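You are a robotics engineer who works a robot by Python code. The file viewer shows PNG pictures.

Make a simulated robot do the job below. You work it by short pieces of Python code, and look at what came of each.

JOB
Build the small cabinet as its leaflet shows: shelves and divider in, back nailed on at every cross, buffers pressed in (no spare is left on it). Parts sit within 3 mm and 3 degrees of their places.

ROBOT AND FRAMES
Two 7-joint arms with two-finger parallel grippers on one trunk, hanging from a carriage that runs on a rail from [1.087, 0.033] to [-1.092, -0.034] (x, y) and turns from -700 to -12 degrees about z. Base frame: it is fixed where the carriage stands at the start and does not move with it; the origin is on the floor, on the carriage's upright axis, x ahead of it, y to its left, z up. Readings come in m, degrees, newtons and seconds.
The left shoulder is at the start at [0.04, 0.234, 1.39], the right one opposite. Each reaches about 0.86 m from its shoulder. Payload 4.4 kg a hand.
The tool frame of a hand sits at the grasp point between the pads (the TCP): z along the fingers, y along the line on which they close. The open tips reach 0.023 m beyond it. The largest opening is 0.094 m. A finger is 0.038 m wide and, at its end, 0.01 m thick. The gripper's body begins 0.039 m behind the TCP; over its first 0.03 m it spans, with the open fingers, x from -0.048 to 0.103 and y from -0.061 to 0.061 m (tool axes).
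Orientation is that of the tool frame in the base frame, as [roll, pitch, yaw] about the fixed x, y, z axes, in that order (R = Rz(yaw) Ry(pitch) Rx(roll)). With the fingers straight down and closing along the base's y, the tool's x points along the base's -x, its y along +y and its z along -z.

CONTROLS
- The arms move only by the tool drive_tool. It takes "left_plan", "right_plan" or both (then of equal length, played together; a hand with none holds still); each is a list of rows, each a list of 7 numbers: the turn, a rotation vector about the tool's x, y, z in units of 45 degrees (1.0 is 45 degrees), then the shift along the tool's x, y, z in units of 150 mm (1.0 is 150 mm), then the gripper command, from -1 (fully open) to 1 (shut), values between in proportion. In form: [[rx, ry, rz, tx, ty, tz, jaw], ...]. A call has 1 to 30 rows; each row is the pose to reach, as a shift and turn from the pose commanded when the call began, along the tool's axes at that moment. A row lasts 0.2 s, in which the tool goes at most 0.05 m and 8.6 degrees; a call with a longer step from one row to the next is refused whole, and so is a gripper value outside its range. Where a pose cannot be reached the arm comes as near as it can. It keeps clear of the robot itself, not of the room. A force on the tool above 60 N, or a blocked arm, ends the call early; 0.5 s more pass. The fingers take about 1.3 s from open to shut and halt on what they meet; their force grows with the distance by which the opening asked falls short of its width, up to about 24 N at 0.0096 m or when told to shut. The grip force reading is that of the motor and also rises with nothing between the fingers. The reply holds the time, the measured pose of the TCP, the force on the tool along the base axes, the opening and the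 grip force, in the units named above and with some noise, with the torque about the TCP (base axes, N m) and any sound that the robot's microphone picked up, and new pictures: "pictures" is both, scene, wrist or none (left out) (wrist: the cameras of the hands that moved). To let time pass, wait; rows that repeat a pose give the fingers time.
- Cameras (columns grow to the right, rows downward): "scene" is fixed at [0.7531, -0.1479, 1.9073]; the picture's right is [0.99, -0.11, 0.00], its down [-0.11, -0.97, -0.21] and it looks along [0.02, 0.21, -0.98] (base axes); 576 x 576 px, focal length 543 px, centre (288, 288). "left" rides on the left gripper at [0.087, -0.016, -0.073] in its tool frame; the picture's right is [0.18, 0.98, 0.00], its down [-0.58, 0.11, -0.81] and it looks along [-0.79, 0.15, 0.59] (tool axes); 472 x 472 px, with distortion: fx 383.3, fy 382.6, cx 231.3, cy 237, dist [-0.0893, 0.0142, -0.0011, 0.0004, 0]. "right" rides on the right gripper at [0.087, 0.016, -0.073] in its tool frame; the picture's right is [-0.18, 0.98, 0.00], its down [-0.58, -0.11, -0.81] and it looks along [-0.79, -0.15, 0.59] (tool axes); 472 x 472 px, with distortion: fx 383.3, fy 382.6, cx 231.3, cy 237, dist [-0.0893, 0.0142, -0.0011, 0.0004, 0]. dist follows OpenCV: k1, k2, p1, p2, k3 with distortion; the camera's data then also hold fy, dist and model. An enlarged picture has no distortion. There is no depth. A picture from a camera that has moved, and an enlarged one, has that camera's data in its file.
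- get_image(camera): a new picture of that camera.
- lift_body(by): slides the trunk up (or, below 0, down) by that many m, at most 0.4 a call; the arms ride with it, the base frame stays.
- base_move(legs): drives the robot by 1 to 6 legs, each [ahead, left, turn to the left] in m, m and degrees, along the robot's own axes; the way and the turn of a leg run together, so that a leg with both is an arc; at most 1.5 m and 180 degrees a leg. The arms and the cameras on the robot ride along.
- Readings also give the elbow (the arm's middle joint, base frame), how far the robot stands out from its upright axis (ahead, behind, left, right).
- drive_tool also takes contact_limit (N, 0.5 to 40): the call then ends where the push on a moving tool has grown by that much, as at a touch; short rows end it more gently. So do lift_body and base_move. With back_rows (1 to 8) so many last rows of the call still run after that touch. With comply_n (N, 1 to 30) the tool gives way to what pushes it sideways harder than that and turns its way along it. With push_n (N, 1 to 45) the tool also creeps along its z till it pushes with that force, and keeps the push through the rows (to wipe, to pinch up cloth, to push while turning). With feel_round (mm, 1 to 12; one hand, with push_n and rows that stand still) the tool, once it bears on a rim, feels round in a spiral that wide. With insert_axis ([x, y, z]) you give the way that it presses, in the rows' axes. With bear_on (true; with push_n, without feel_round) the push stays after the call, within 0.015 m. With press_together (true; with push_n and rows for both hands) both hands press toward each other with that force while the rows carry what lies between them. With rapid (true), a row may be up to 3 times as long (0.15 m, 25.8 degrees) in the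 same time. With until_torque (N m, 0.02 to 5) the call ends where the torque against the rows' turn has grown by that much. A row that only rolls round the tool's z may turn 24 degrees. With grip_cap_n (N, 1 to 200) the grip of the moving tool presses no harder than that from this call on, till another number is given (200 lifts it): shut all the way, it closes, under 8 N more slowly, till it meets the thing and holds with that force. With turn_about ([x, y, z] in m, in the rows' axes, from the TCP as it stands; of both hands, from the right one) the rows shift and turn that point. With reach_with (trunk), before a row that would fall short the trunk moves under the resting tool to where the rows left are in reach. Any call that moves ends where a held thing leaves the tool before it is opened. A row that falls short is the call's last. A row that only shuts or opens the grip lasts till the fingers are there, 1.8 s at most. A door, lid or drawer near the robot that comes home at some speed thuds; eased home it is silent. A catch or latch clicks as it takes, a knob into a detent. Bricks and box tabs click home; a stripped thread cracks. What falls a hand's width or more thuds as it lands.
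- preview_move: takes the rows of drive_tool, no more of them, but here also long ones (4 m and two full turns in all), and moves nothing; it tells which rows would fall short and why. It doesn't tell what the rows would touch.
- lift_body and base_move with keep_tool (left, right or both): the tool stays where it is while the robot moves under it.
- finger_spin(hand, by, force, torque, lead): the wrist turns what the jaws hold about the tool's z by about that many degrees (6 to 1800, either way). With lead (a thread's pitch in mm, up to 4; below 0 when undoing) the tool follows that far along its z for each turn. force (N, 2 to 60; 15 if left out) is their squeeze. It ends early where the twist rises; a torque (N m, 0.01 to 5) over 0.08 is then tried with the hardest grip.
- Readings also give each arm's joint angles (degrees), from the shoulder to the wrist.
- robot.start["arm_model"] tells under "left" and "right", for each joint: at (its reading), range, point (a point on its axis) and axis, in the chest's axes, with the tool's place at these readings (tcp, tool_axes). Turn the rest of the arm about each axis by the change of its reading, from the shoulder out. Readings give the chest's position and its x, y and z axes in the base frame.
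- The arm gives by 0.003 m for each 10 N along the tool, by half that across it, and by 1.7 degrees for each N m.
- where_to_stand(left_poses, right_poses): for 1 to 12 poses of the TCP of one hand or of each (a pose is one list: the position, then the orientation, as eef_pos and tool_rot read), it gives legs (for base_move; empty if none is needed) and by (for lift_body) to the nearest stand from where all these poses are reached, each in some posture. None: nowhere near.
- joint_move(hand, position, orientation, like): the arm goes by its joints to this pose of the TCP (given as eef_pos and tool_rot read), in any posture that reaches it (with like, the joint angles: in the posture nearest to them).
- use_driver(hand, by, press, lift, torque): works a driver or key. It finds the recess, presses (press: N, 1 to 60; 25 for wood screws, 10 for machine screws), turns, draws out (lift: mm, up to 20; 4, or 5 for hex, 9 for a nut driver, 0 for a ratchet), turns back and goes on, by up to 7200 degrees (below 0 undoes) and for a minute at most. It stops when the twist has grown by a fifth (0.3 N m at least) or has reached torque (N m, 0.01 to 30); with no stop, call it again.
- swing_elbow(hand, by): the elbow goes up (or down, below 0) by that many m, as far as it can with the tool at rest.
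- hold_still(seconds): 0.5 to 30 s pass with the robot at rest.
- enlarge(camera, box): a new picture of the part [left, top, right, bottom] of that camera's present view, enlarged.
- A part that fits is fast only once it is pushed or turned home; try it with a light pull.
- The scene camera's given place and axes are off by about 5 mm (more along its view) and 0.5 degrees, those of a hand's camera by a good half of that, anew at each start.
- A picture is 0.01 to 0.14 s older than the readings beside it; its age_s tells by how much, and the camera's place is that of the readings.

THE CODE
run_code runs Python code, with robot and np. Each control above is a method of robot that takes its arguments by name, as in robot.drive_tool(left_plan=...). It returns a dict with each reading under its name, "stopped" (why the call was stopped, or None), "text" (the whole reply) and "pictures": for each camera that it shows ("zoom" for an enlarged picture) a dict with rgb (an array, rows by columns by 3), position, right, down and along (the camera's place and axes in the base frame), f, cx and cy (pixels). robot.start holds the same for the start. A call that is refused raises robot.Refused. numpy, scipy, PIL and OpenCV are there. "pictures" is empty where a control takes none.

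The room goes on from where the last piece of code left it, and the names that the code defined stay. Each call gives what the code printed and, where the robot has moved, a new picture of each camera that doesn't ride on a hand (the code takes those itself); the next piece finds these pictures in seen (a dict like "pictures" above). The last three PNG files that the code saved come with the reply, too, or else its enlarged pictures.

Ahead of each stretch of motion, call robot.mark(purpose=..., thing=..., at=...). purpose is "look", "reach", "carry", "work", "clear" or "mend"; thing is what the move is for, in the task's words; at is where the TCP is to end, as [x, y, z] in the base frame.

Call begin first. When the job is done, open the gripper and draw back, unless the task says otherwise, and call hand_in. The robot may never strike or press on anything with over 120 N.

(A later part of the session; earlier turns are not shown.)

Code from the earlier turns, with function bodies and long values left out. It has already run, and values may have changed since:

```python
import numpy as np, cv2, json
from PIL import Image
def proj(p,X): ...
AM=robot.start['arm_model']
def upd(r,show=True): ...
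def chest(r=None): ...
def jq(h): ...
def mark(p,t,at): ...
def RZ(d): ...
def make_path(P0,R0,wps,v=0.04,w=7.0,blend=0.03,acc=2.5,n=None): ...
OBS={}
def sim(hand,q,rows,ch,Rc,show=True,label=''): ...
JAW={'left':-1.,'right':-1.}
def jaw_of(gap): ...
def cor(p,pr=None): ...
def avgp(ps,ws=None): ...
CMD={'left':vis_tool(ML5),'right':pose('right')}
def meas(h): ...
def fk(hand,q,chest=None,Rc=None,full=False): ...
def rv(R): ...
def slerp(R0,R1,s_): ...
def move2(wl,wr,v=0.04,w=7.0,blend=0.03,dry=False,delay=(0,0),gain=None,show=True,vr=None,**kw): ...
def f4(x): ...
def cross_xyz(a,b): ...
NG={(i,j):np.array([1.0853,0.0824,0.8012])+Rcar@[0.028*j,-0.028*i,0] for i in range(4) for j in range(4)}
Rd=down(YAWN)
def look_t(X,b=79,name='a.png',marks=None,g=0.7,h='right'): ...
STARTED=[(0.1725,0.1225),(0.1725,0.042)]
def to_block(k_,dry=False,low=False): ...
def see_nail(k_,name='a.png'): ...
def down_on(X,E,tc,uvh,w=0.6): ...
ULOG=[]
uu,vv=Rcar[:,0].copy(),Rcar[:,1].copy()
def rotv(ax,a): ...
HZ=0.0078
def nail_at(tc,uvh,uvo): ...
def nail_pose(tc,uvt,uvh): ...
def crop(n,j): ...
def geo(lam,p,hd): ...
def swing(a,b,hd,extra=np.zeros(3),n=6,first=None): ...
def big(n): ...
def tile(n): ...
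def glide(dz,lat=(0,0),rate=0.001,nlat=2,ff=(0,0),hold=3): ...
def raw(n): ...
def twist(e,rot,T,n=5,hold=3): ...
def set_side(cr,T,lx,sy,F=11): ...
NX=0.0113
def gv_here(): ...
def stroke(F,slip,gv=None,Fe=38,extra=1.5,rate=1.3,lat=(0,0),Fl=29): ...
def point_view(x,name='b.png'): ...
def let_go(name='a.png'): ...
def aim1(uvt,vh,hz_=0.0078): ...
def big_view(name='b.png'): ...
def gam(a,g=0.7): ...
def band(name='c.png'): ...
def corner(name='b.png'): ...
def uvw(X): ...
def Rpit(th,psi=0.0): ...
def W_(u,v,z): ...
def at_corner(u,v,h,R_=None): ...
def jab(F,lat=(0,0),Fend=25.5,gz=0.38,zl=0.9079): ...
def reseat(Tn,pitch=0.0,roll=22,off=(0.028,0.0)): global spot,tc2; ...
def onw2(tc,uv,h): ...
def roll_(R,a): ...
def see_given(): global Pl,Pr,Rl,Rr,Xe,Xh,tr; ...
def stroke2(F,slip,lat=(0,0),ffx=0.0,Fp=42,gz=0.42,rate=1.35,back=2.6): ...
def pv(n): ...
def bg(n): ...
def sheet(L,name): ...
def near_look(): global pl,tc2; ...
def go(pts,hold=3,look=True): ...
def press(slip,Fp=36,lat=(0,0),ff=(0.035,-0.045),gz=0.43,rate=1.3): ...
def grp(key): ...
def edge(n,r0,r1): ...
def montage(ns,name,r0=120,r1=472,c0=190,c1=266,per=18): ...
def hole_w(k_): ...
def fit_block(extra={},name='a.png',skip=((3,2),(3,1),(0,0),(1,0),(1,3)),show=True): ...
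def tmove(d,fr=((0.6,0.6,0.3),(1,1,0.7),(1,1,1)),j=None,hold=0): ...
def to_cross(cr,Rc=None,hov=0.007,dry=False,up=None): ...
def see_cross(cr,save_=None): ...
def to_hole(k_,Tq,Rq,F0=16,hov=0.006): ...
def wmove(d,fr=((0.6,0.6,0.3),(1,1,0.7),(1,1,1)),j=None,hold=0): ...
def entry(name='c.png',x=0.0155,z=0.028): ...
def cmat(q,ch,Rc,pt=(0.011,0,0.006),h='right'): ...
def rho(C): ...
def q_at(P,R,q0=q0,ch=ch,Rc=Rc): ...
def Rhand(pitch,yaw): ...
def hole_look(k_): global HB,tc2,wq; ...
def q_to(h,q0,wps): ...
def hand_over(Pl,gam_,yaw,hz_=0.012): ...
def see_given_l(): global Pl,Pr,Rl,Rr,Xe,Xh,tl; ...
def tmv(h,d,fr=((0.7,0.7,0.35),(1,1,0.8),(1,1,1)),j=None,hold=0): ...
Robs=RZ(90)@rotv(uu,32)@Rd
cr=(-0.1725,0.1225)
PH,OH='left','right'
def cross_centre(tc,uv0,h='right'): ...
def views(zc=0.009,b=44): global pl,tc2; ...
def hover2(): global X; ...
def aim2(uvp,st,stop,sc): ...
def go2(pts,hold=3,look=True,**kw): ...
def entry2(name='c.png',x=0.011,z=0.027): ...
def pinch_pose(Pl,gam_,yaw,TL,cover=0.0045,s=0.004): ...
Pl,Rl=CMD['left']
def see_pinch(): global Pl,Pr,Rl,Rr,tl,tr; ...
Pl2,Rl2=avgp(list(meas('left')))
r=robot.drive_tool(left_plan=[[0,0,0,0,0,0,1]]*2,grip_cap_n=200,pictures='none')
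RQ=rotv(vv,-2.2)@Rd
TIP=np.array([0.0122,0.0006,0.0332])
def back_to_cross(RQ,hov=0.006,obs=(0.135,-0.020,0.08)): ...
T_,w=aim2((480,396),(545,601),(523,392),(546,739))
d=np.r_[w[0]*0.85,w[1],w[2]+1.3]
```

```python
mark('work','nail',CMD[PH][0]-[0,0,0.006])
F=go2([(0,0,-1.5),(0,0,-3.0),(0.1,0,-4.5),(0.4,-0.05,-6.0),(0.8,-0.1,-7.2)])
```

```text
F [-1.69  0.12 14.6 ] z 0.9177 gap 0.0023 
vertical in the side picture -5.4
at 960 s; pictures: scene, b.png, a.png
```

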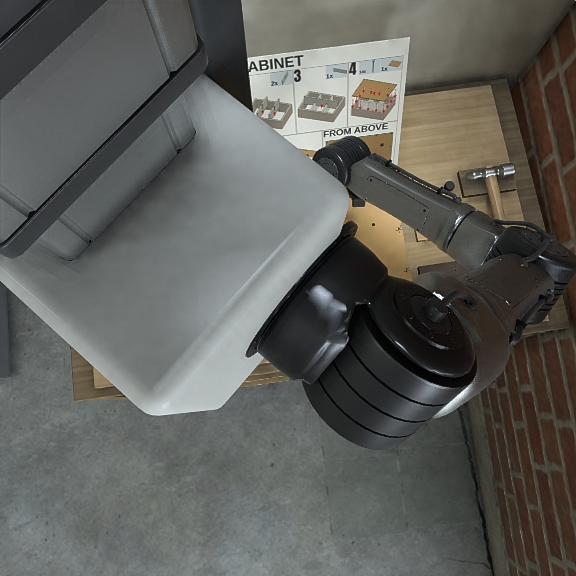

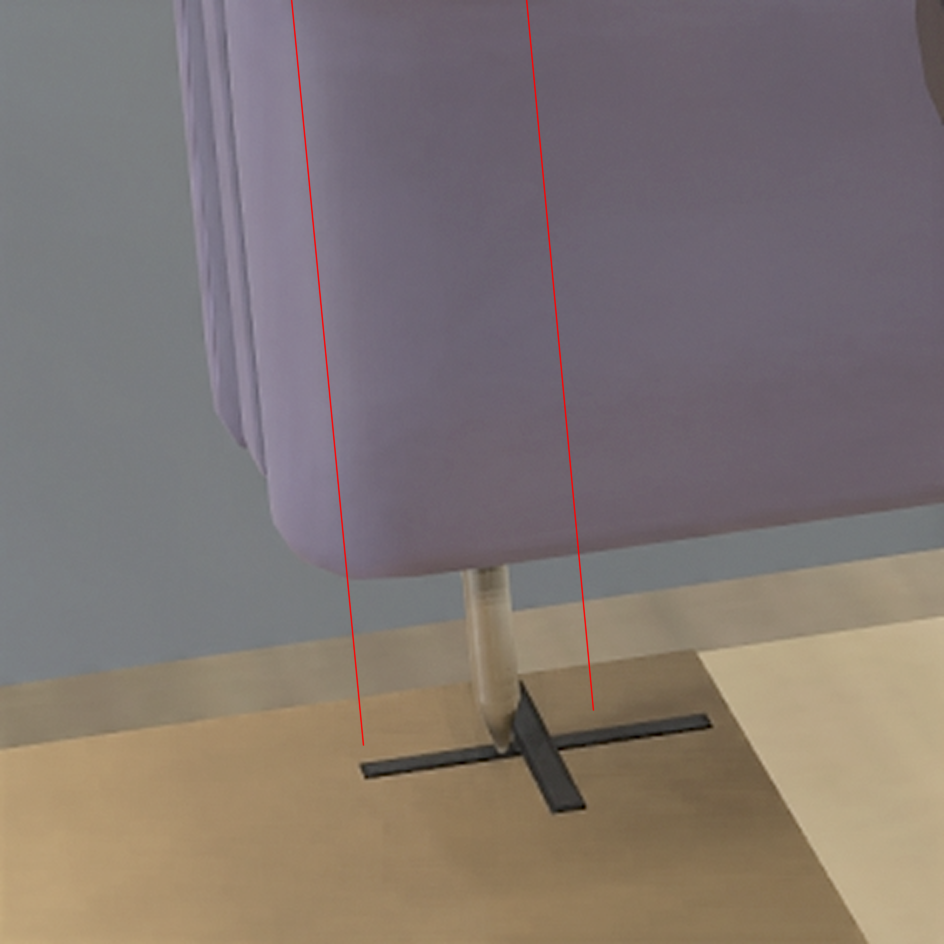

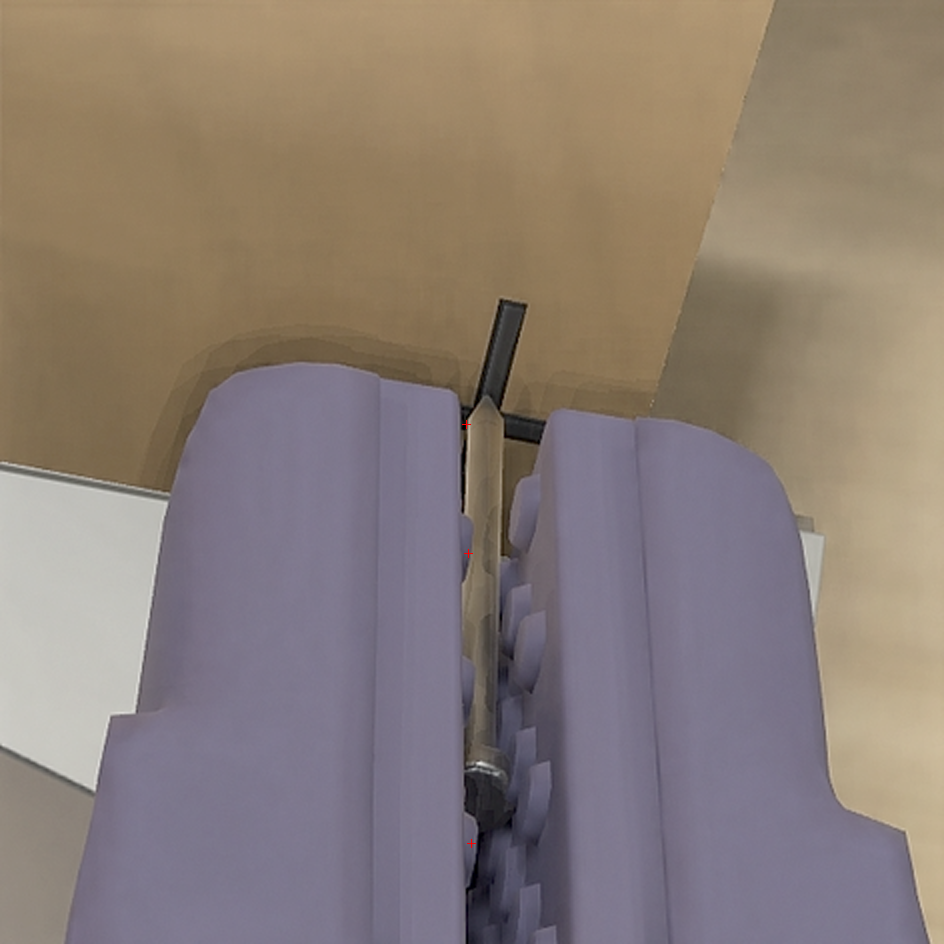

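```python
F=go2([(-0.05,0,-1.0),(-0.1,0,-2.0),(-0.2,0,-3.0)])
```

```text
F [-2.01 -0.08 15.74] z 0.9137 gap 0.0023 
vertical in the side picture -5.4
at 962 s; pictures: scene, b.png, a.png
```

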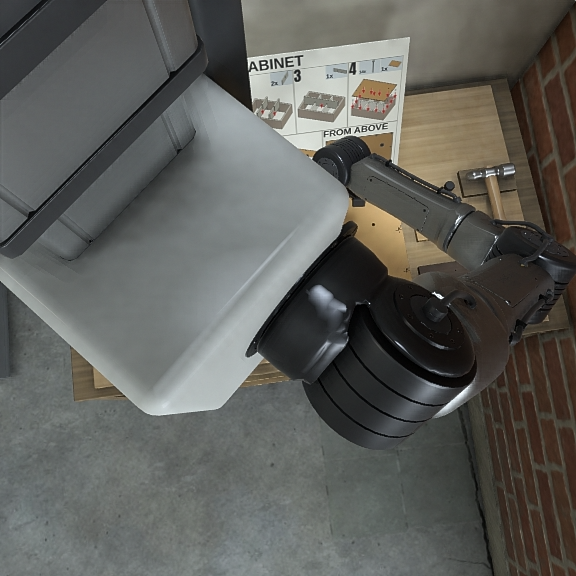

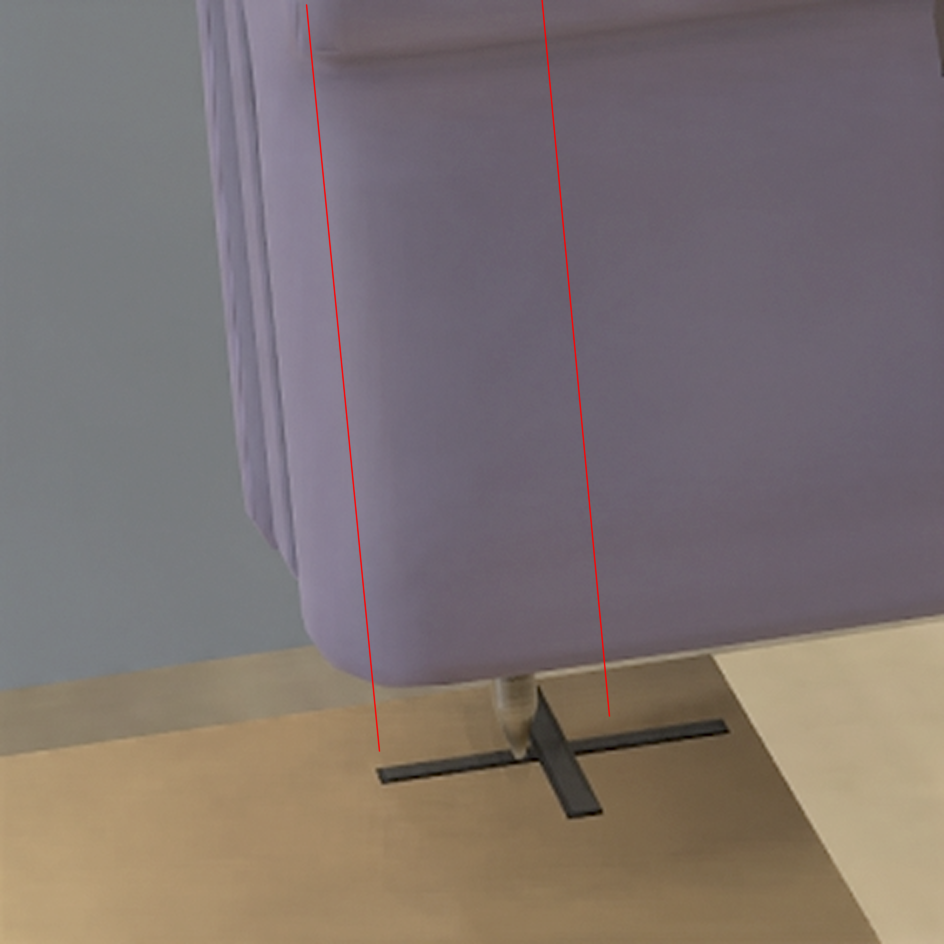

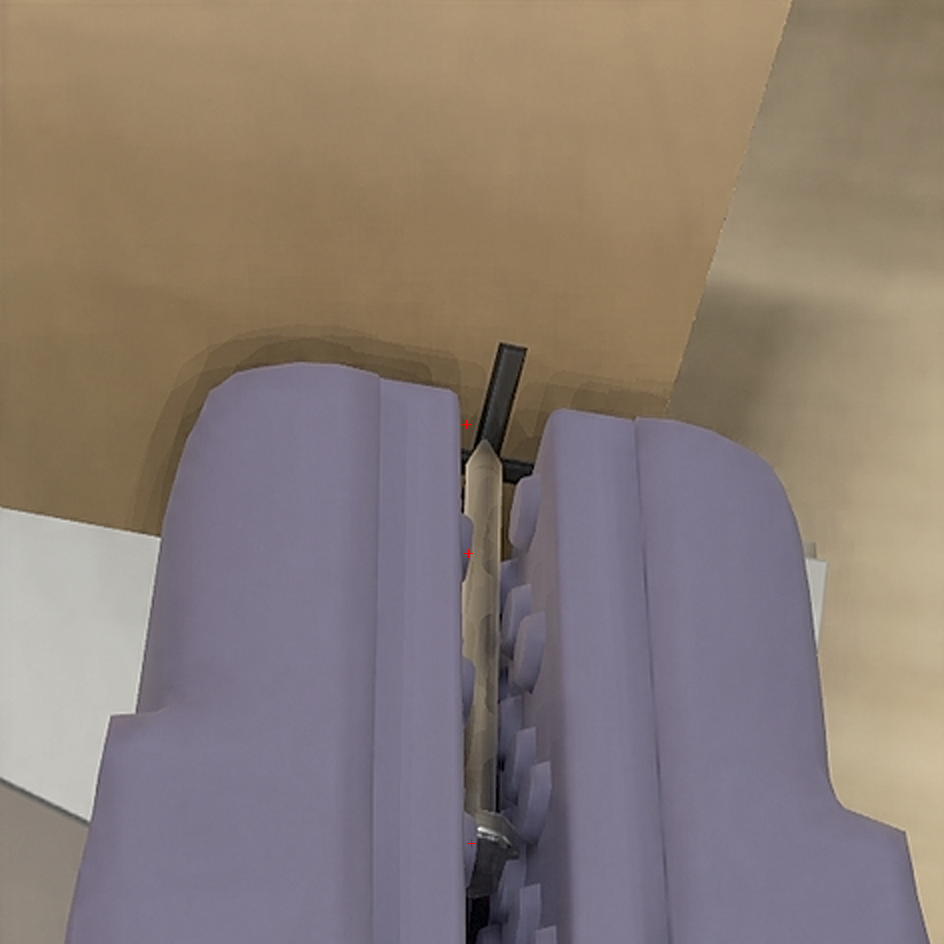

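```python
p=robot.enlarge(camera='right',box=[0,0,472,472])['pictures']['zoom']; p=dict(p); p['cam']='right'; p['cx']-=.5; p['cy']-=.5; p=cor(p)
Pl,Rl=avgp(list(meas('left')))
im=cv2.resize(gam(p['rgb']),None,fx=2,fy=2,interpolation=cv2.INTER_CUBIC)
for x in range(-60,121,20):
    for z in range(-120,41,20):
        u,v=proj(p,Pl+Rl@np.array([x,0,z])*0.001)[0]*2+.5; cv2.drawMarker(im,(int(u),int(v)),(255,0,0) if (x and z) else (0,255,0),cv2.MARKER_CROSS,7,1)
Image.fromarray(np.ascontiguousarray(im[::-1,::-1])).save('a.png')
print(OBS)
```

```text
{'wall': (array([0.469 , 1.0149, 1.2   ]), array([[ 0.9995, -0.0307,  0.    ],
       [ 0.0307,  0.9995,  0.    ],
       [ 0.    ,  0.    ,  1.    ]]), array([3. , 0.5, 1.5])), 'brick': (array([1.8841, 0.0579, 1.2   ]), array([[ 0.9995, -0.0307,  0.    ],
       [ 0.0307,  0.9995,  0.    ],
       [ 0.    ,  0.    ,  1.    ]]), array([0.5, 3. , 1.5])), 'bench': (array([0.8388, 0.2159, 0.386 ]), array([[ 0.9995, -0.0307,  0.    ],
       [ 0.0307,  0.9995,  0.    ],
       [ 0.    ,  0.    ,  1.    ]]), array([0.52 , 0.3  , 0.386])), 'leaflet': (array([0.8286, 0.3724, 0.9295]), array([[ 0.9995, -0.0157,  0.0272],
       [ 0.0314,  0.4998, -0.8656],
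       [ 0.    ,  0.866 ,  0.5   ]]), array([0.212 , 0.1523, 0.004 ])), 'carcass': (array([0.8377, 0.1108, 0.8301]), array([[ 0.9995, -0.0307,  0.    ],
       [ 0.0307,  0.9995,  0.    ],
       [ 0.    ,  0.    ,  1.    ]]), array([0.181 , 0.131 , 0.0565])), 'nails': (array([0.8377, 0.1108, 0.88  ]), array([[ 0.9995, -0.0318,  0.    ],
       [ 0.0318,  0.9995,  0.    ],
       [ 0.    ,  0.    ,  1.    ]]), array([0.175, 0.125, 0.032]))}
at 962 s; pictures: a.png
```

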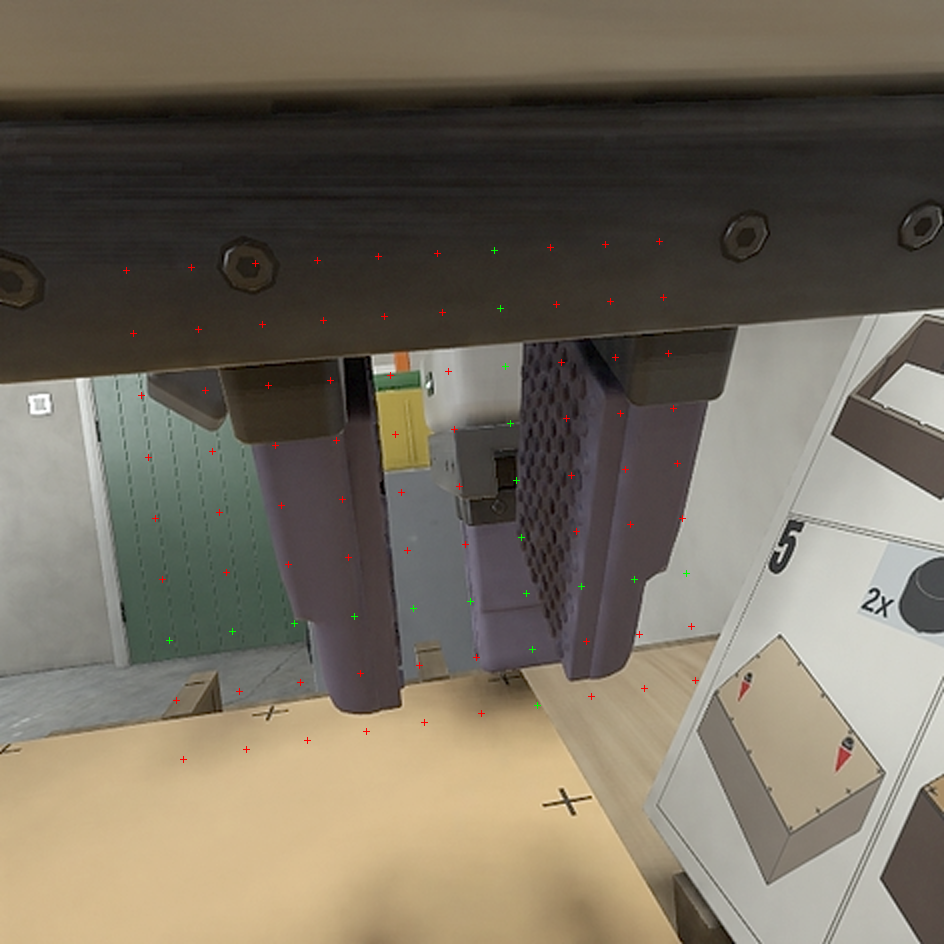

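```python
import inspect
p=robot.get_image(camera='scene')['pictures']['scene']; Image.fromarray(p['rgb']).resize((1152,1152),Image.BICUBIC).save('a.png')
p=robot.get_image(camera='right')['pictures']['right']; Image.fromarray(gam(p['rgb'])).resize((944,944),Image.BICUBIC).save('b.png')
p=robot.get_image(camera='left')['pictures']['left']; Image.fromarray(gam(p['rgb'])).resize((944,944),Image.BICUBIC).save('c.png')
```

```text
at 962 s; pictures: a.png, b.png, c.png
```

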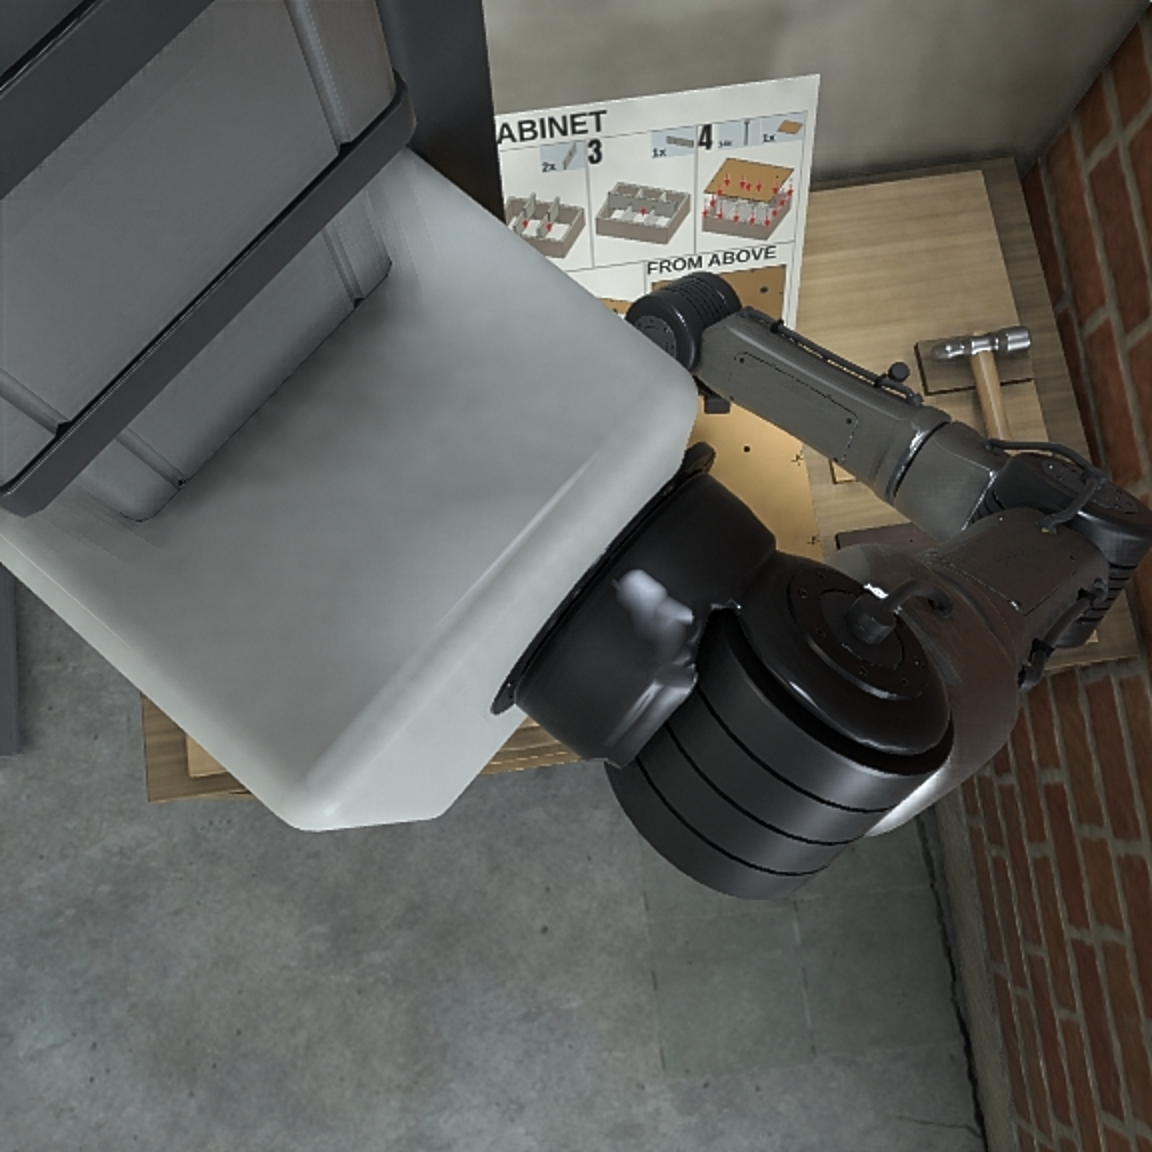

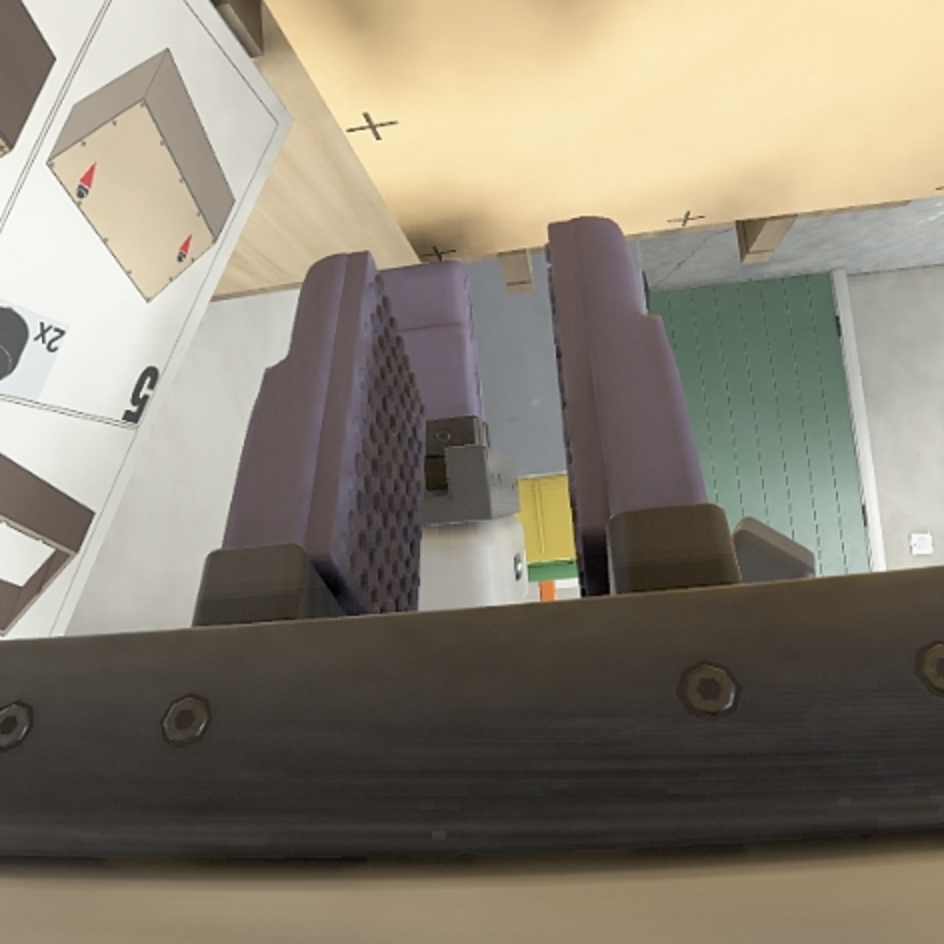

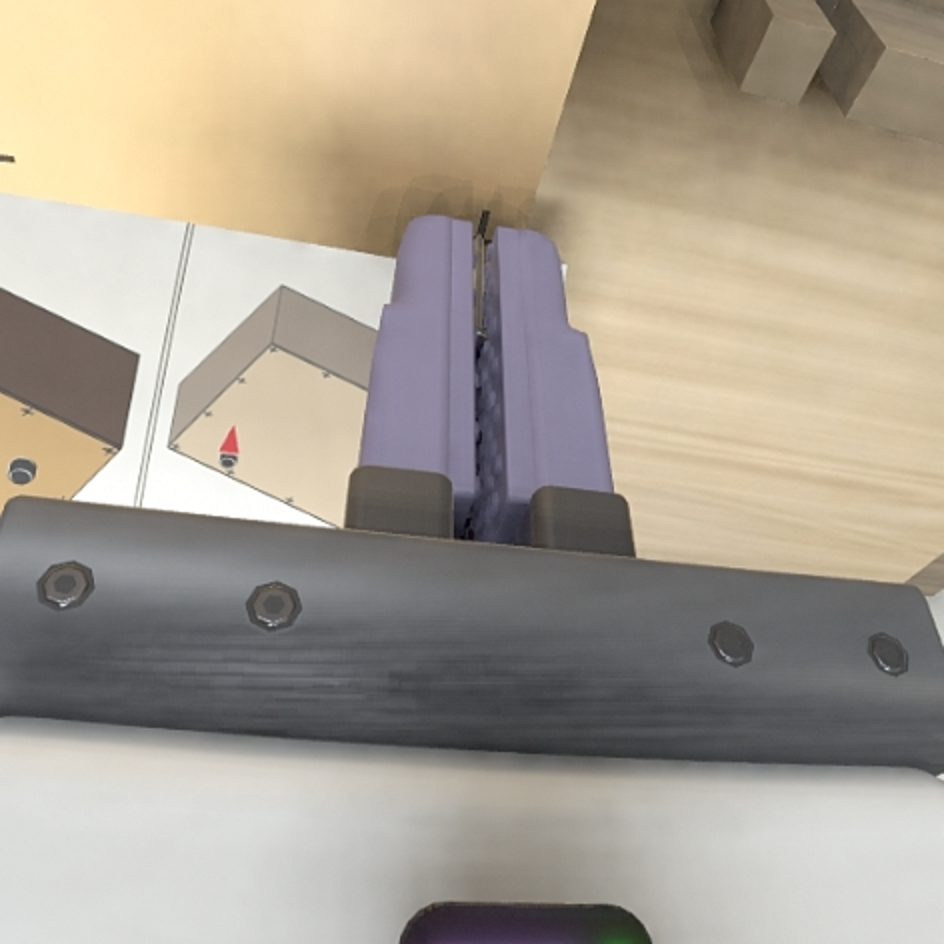

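```python
import linecache,re
ks=sorted([k for k in linecache.cache if re.fullmatch(r'code\d+',k)],key=lambda s:int(s[4:]))
print(len(ks),ks[-1])
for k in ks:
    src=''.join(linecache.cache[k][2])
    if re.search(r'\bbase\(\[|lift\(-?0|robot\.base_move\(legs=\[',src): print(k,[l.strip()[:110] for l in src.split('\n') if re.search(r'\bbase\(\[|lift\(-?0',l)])
print(len(ULOG))
for u in ULOG:
    print(u[0],(np.array(u[1])*(1000 if np.abs(np.array(u[1])).max()<0.1 else 1)).round(1) if not isinstance(u[1],str) else u[1],np.array(u[2]).round(1),*u[3:])
print({k:np.round(v,4) for k,v in NG.items()})
print(STARTED)
```

```text
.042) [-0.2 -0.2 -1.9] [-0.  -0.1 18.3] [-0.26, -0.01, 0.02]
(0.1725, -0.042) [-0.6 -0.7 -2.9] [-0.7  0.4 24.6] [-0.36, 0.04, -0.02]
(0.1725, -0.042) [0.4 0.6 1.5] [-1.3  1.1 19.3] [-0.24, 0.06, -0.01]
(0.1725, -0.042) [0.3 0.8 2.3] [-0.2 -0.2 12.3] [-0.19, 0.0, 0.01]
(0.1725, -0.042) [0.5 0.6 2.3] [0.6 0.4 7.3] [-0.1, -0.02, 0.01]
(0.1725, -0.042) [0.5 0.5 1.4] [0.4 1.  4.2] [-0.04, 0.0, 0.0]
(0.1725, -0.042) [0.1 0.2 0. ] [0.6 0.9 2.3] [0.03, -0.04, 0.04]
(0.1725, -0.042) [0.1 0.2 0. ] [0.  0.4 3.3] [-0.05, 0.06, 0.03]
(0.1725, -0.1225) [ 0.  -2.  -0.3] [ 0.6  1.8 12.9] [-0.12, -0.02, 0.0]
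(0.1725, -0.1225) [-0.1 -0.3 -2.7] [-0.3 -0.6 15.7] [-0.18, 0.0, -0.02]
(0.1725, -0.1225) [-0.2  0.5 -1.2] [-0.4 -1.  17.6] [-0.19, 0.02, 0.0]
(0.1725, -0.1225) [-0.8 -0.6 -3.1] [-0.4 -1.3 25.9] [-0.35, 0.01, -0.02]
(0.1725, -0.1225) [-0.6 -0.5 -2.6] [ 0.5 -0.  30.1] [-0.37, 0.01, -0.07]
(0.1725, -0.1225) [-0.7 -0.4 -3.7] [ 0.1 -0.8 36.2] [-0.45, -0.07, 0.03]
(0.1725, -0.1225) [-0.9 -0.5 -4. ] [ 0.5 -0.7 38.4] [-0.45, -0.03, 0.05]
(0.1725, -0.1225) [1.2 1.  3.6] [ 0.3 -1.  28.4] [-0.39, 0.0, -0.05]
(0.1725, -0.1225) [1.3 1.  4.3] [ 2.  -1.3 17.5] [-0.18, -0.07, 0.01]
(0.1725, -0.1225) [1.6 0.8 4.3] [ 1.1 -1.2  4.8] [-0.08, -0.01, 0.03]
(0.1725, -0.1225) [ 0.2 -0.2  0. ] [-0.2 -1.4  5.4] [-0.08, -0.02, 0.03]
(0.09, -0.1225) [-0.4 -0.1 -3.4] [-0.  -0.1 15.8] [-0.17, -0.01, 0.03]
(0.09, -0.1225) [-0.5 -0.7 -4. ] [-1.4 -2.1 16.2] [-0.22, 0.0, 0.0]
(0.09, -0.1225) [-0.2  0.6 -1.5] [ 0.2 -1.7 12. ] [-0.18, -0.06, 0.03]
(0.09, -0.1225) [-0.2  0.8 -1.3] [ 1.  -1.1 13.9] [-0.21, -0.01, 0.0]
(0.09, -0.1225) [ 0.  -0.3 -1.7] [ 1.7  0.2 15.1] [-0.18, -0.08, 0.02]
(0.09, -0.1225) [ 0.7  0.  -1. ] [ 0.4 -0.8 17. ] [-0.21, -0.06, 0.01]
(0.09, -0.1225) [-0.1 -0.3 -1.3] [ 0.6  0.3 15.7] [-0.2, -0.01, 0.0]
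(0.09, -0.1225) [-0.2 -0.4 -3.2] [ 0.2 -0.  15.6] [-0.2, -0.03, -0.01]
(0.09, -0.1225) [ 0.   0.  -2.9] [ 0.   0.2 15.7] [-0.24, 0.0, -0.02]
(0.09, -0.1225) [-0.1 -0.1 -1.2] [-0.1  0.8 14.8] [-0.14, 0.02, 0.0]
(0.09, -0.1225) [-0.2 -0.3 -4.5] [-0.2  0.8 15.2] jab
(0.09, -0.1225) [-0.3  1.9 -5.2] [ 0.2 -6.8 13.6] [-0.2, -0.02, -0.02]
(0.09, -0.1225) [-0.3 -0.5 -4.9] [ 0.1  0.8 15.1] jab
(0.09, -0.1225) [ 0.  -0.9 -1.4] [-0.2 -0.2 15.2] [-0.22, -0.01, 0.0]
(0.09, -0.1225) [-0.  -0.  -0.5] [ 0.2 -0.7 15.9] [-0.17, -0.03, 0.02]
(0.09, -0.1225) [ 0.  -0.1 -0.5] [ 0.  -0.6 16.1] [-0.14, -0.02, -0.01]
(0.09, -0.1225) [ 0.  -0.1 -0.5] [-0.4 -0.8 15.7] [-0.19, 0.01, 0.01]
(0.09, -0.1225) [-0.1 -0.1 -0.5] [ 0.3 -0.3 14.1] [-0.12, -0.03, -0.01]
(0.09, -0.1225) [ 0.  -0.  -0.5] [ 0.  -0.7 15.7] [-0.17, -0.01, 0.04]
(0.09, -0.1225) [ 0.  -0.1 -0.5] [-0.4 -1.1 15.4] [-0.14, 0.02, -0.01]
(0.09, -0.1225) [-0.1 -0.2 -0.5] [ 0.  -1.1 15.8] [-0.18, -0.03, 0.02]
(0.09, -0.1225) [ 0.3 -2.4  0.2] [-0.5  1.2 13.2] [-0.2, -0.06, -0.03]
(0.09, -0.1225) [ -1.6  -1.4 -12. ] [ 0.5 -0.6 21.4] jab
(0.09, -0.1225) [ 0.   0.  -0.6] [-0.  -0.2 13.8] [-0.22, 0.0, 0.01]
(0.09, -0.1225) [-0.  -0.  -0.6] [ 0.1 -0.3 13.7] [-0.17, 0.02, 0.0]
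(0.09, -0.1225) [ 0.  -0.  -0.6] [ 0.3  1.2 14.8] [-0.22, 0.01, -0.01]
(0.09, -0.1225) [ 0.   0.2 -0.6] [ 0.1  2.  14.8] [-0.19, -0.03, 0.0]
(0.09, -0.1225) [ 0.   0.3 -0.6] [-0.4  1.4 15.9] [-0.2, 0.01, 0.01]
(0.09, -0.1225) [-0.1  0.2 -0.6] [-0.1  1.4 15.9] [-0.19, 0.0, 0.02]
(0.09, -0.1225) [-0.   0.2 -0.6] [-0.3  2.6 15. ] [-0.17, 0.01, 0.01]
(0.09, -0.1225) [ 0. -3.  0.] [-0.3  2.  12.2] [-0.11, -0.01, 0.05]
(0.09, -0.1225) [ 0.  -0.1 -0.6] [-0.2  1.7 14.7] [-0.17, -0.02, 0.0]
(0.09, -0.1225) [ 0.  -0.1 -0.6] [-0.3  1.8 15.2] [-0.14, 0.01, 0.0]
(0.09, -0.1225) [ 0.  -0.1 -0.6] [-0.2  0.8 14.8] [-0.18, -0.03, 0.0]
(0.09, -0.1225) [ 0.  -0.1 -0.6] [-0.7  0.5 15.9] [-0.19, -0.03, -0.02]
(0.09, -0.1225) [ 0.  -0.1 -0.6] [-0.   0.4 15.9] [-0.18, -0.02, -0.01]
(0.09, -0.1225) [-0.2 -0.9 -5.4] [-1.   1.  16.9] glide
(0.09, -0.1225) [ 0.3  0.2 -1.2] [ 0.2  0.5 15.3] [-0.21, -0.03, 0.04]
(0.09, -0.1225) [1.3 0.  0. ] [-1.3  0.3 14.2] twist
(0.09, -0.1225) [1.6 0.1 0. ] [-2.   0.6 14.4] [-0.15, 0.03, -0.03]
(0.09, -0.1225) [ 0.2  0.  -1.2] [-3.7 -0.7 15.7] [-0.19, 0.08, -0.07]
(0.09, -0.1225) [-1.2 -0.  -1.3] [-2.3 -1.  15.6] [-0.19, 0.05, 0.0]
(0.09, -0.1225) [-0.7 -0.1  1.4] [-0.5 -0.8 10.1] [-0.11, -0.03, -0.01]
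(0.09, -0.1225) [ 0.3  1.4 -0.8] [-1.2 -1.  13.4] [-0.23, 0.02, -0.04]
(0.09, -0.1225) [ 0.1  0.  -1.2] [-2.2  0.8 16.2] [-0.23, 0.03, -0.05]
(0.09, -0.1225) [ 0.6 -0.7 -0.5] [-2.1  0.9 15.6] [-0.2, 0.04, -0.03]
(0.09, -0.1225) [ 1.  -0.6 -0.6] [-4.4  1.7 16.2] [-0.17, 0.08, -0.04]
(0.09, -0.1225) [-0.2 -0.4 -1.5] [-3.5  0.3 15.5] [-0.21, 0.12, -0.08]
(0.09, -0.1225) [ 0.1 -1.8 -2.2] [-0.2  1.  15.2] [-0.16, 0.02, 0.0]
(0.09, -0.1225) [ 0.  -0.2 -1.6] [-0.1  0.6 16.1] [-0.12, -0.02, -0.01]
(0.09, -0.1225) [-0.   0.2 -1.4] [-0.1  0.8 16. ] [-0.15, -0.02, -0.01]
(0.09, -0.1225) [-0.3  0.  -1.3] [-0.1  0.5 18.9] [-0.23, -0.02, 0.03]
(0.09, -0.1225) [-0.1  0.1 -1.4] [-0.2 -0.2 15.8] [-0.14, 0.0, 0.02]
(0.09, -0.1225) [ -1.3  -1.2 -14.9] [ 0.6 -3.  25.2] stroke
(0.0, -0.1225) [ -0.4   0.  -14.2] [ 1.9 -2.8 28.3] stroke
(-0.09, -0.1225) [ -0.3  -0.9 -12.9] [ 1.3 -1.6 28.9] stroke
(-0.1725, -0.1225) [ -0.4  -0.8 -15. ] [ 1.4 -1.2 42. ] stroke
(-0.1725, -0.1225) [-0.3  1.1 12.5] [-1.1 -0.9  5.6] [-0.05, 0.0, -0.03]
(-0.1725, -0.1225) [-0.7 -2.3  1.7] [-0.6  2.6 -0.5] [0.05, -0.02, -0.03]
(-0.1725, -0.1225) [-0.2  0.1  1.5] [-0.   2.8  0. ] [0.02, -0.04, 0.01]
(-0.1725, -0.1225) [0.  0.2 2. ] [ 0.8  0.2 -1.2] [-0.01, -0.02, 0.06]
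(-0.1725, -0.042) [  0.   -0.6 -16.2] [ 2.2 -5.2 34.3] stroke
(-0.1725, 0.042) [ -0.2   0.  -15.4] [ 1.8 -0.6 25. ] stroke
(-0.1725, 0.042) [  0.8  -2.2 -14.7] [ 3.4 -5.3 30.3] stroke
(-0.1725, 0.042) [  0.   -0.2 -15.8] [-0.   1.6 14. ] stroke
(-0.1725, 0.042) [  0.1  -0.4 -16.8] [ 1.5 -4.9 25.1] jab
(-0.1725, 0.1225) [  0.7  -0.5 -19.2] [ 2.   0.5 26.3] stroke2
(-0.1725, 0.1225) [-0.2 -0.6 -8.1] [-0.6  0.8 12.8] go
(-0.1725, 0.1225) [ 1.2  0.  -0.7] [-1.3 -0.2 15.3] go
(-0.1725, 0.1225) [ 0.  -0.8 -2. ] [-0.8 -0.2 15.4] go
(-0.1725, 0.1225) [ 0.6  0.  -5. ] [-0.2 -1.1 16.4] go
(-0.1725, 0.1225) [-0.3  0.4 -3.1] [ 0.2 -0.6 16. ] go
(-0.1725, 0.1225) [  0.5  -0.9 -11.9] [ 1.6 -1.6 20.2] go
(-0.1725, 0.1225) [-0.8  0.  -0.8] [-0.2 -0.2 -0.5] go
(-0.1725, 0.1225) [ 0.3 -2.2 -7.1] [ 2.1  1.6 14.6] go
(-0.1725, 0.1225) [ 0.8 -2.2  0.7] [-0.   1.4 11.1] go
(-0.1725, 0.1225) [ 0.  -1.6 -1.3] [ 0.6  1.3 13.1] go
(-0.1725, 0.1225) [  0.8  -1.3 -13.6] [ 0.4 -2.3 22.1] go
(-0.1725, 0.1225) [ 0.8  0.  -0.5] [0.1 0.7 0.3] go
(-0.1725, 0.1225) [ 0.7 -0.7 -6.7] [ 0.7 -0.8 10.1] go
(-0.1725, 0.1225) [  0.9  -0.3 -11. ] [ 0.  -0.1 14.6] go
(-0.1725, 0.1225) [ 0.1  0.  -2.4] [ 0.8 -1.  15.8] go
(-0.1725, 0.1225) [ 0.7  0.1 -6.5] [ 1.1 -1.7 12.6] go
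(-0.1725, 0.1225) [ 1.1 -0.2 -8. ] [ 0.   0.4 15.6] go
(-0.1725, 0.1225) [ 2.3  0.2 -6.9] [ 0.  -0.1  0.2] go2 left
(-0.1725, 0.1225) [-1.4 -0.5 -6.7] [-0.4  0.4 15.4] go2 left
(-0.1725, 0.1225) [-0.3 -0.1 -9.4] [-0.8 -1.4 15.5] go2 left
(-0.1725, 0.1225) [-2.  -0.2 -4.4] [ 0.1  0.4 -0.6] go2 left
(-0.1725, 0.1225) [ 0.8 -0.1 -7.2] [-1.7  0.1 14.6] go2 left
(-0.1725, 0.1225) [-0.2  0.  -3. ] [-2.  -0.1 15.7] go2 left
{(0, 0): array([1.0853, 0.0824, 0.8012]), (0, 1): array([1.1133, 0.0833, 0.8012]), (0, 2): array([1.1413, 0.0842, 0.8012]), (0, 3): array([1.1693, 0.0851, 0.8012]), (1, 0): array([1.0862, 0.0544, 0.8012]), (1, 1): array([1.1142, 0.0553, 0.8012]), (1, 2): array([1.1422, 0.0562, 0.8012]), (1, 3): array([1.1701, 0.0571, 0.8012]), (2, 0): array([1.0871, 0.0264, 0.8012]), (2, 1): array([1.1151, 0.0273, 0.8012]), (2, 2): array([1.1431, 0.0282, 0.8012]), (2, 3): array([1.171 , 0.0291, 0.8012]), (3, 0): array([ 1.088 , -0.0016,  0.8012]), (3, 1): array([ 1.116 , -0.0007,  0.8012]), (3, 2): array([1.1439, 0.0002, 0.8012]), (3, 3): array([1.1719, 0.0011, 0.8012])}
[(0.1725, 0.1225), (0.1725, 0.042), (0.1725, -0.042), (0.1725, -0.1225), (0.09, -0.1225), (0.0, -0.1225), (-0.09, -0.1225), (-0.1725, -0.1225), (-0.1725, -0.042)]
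at 962 s; pictures: none, as the robot has not moved
```

```python
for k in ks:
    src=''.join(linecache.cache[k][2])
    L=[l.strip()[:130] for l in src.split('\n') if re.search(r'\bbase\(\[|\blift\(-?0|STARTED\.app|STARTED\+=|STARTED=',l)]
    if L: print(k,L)
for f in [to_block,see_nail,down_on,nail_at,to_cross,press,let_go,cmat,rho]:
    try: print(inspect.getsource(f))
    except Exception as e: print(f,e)
print(TIP,NX,HZ,jq('left'),jq('right'))
```

```text
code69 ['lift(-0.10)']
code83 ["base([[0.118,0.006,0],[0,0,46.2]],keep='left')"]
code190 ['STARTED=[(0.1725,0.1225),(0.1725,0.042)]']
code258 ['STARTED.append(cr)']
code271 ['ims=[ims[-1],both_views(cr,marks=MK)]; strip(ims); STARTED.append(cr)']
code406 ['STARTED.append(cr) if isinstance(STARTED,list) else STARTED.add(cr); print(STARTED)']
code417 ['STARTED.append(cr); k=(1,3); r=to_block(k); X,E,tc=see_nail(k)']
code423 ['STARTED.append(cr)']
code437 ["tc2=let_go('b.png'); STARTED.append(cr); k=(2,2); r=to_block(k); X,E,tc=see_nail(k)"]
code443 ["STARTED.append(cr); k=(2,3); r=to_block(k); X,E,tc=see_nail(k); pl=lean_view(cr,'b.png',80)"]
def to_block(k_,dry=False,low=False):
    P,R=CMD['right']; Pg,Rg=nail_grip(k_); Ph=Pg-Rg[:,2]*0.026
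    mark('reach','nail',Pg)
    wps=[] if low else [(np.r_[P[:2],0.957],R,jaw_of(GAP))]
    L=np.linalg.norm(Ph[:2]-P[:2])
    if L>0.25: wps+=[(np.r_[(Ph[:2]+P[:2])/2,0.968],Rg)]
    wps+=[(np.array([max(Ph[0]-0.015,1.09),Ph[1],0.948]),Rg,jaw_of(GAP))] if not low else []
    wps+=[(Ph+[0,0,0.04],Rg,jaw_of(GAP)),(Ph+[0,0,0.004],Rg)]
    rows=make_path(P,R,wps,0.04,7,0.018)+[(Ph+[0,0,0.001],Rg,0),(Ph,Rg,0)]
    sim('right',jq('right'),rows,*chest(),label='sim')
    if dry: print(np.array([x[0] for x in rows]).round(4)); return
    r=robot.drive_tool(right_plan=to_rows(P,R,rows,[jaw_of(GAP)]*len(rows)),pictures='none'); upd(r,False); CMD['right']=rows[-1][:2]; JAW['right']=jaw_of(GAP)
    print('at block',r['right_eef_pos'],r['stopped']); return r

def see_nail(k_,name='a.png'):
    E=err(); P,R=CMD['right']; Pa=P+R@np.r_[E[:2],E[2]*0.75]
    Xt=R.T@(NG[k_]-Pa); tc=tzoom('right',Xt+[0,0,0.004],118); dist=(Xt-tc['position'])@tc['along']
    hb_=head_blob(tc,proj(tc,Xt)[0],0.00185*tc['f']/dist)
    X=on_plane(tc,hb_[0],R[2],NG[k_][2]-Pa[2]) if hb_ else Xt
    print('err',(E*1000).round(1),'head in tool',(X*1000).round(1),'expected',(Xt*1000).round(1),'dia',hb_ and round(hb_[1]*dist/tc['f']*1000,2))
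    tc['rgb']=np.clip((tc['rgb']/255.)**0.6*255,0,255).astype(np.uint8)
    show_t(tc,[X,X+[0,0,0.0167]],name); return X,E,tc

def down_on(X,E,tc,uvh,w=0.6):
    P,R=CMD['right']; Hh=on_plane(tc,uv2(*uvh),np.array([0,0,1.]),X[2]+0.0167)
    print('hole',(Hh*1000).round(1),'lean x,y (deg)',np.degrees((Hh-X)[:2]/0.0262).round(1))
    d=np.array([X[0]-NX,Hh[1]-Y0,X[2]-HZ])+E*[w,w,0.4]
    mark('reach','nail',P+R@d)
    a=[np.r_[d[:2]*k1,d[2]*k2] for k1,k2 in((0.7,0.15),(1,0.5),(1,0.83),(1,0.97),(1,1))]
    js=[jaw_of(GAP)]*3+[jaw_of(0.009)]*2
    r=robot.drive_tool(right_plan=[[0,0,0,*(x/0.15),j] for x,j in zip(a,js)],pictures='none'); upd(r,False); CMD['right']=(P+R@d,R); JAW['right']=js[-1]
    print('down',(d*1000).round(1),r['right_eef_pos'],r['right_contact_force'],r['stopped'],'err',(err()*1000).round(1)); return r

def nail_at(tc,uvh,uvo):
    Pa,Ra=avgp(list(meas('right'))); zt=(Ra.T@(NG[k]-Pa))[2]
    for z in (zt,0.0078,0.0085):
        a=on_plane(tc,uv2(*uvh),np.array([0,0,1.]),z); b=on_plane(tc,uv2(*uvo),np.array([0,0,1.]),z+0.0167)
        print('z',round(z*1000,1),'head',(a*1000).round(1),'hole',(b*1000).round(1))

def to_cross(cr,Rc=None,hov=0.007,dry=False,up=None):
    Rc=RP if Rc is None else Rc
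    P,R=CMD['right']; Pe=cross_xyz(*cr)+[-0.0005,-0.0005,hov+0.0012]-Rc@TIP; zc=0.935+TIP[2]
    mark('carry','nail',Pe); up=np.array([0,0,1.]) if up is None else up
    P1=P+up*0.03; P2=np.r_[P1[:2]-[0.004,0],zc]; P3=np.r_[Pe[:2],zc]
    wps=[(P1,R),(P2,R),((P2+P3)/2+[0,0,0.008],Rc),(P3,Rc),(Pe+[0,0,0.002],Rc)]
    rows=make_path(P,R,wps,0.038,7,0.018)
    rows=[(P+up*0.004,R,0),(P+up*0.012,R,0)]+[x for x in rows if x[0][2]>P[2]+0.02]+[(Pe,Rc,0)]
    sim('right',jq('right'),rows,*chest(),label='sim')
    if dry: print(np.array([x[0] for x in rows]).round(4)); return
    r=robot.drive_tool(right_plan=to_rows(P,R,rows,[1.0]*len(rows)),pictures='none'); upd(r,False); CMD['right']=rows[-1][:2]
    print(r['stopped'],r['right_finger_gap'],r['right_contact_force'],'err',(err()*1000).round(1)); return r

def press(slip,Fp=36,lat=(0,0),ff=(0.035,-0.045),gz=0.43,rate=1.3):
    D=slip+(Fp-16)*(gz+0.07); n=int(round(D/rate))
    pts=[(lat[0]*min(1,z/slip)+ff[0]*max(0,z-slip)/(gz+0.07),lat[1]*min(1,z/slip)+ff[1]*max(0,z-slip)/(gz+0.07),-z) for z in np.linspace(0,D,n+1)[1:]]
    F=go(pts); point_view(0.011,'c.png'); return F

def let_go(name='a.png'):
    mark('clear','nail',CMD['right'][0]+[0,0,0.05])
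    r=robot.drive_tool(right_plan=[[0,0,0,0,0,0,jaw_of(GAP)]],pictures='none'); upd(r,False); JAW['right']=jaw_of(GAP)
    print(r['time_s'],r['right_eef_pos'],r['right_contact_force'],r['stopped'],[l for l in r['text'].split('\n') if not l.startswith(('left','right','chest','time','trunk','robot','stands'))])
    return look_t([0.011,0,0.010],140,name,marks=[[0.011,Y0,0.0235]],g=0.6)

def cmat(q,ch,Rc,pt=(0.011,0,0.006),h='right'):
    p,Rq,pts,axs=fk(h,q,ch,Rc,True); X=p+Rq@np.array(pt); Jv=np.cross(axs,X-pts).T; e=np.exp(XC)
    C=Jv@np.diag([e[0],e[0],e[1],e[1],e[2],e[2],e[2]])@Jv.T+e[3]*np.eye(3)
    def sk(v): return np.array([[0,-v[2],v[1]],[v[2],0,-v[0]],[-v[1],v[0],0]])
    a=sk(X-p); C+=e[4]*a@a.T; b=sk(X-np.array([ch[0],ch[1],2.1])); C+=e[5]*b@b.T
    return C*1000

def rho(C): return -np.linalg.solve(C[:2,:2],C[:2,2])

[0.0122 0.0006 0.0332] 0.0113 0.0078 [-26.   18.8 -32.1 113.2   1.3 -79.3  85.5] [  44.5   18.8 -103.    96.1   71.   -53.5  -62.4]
at 962 s; pictures: none, as the robot has not moved
```

```python
print(AM['left']['range'],AM['right']['range']); print(OBS)
p,Rq,pts,axs=fk('left',jq('left'),*chest(),True); print(pts.round(3),p.round(3))
ZZ=np.array([0,0,1.])
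def holder_R(al,yaw=-90,up=False):
    return RZ(yaw+180)@rotv(uu,-al)@Rd if up else RZ(yaw)@rotv(uu,al)@Rd
def holder_pose(c,al,ha=0.015,s=0.003,yaw=-90,up=False):
    R=holder_R(al,yaw,up); f=R[:,2]*[1,1,0]; f/=np.linalg.norm(f)
    apex=c+f*s+ZZ*ha; return apex-R@[0.019 if up else -0.019,0,0.023],R
for crx in [(-0.1725,0.1225),(-0.1725,0.042)]:
  for up in (False,True):
    for al in (45,55):
        P,R=holder_pose(cross_xyz(*crx),al,up=up)
        rows=make_path(*CMD['left'],[(CMD['left'][0]+[-0.02,0,0.08],slerp(CMD['left'][1],R,0.5)),(P,R)])
        sim('left',jq('left'),rows,*chest(),label=f'{crx} up={up} al={al}')
```

```text
[[-66.0, 170.0], [-23.0, 147.0], [-147.0, 147.0], [2.0, 144.0], [-164.0, 164.0], [-115.0, 115.0], [-172.0, 172.0]] [[-66.0, 170.0], [-23.0, 147.0], [-147.0, 147.0], [2.0, 144.0], [-164.0, 164.0], [-115.0, 115.0], [-172.0, 172.0]]
{'wall': (array([0.469 , 1.0149, 1.2   ]), array([[ 0.9995, -0.0307,  0.    ],
       [ 0.0307,  0.9995,  0.    ],
       [ 0.    ,  0.    ,  1.    ]]), array([3. , 0.5, 1.5])), 'brick': (array([1.8841, 0.0579, 1.2   ]), array([[ 0.9995, -0.0307,  0.    ],
       [ 0.0307,  0.9995,  0.    ],
       [ 0.    ,  0.    ,  1.    ]]), array([0.5, 3. , 1.5])), 'bench': (array([0.8388, 0.2159, 0.386 ]), array([[ 0.9995, -0.0307,  0.    ],
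       [ 0.0307,  0.9995,  0.    ],
       [ 0.    ,  0.    ,  1.    ]]), array([0.52 , 0.3  , 0.386])), 'leaflet': (array([0.8286, 0.3724, 0.9295]), array([[ 0.9995, -0.0157,  0.0272],
       [ 0.0314,  0.4998, -0.8656],
       [ 0.    ,  0.866 ,  0.5   ]]), array([0.212 , 0.1523, 0.004 ])), 'carcass': (array([0.8377, 0.1108, 0.8301]), array([[ 0.9995, -0.0307,  0.    ],
       [ 0.0307,  0.9995,  0.    ],
       [ 0.    ,  0.    ,  1.    ]]), array([0.181 , 0.131 , 0.0565])), 'nails': (array([0.8377, 0.1108, 0.88  ]), array([[ 0.9995, -0.0318,  0.    ],
       [ 0.0318,  0.9995,  0.    ],
       [ 0.    ,  0.    ,  1.    ]]), array([0.175, 0.125, 0.032]))}
[[0.559 0.165 1.49 ]
 [0.509 0.219 1.49 ]
 [0.45  0.214 1.394]
 [0.34  0.205 1.155]
 [0.437 0.216 1.108]
 [0.655 0.24  1.076]
 [0.657 0.24  1.021]] [0.661 0.239 0.914]
(-0.1725, 0.1225) up=False al=45 17 rows q [-26.  41. -53. 106. -43. -22.  57.] elb [0.272 0.309 1.213] err 0.0 0.0 margin 16.0 j 4 {'nails': (0.038, 'body')}
(-0.1725, 0.1225) up=False al=55 17 rows q [-41.  24. -25. 100. -78.   6.  74.] elb [0.261 0.183 1.209] err 0.0 0.0 margin 17.0 j 4 {'nails': (0.038, 'body')}
(-0.1725, 0.1225) up=True al=45 17 rows q [-47.   5.  -6. 106.  51. -29. 107.] elb [0.304 0.072 1.211] err 0.0 0.0 margin 17.0 j 4 {'nails': (0.038, 'body')}
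(-0.1725, 0.1225) up=True al=55 17 rows q [-45.  14. -13. 100.  88. -18.  79.] elb [0.279 0.122 1.209] err 0.0 0.0 margin 17.0 j 4 {'nails': (0.038, 'body')}
(-0.1725, 0.042) up=False al=45 17 rows q [-29.  34. -57. 105. -53. -27.  60.] elb [0.276 0.259 1.198] err 0.0 0.0 margin 16.0 j 4 {'nails': (0.038, 'body')}
(-0.1725, 0.042) up=False al=55 17 rows q [-36.  29. -45.  99. -97. -14.  96.] elb [0.266 0.211 1.204] err 0.0 0.0 margin 17.0 j 4 {'nails': (0.038, 'body')}
(-0.1725, 0.042) up=True al=45 17 rows q [-52.   3. -13. 105.  46. -20. 108.] elb [0.3   0.04  1.234] err 0.0 0.0 margin 14.0 j 1 {'nails': (0.038, 'body')}
(-0.1725, 0.042) up=True al=55 17 rows q [-37.  28. -44.  99.  82.  13.  96.] elb [0.265 0.205 1.204] err 0.0001 0.0 margin 16.0 j 1 {'nails': (0.038, 'body')}
at 962 s; pictures: none, as the robot has not moved
```

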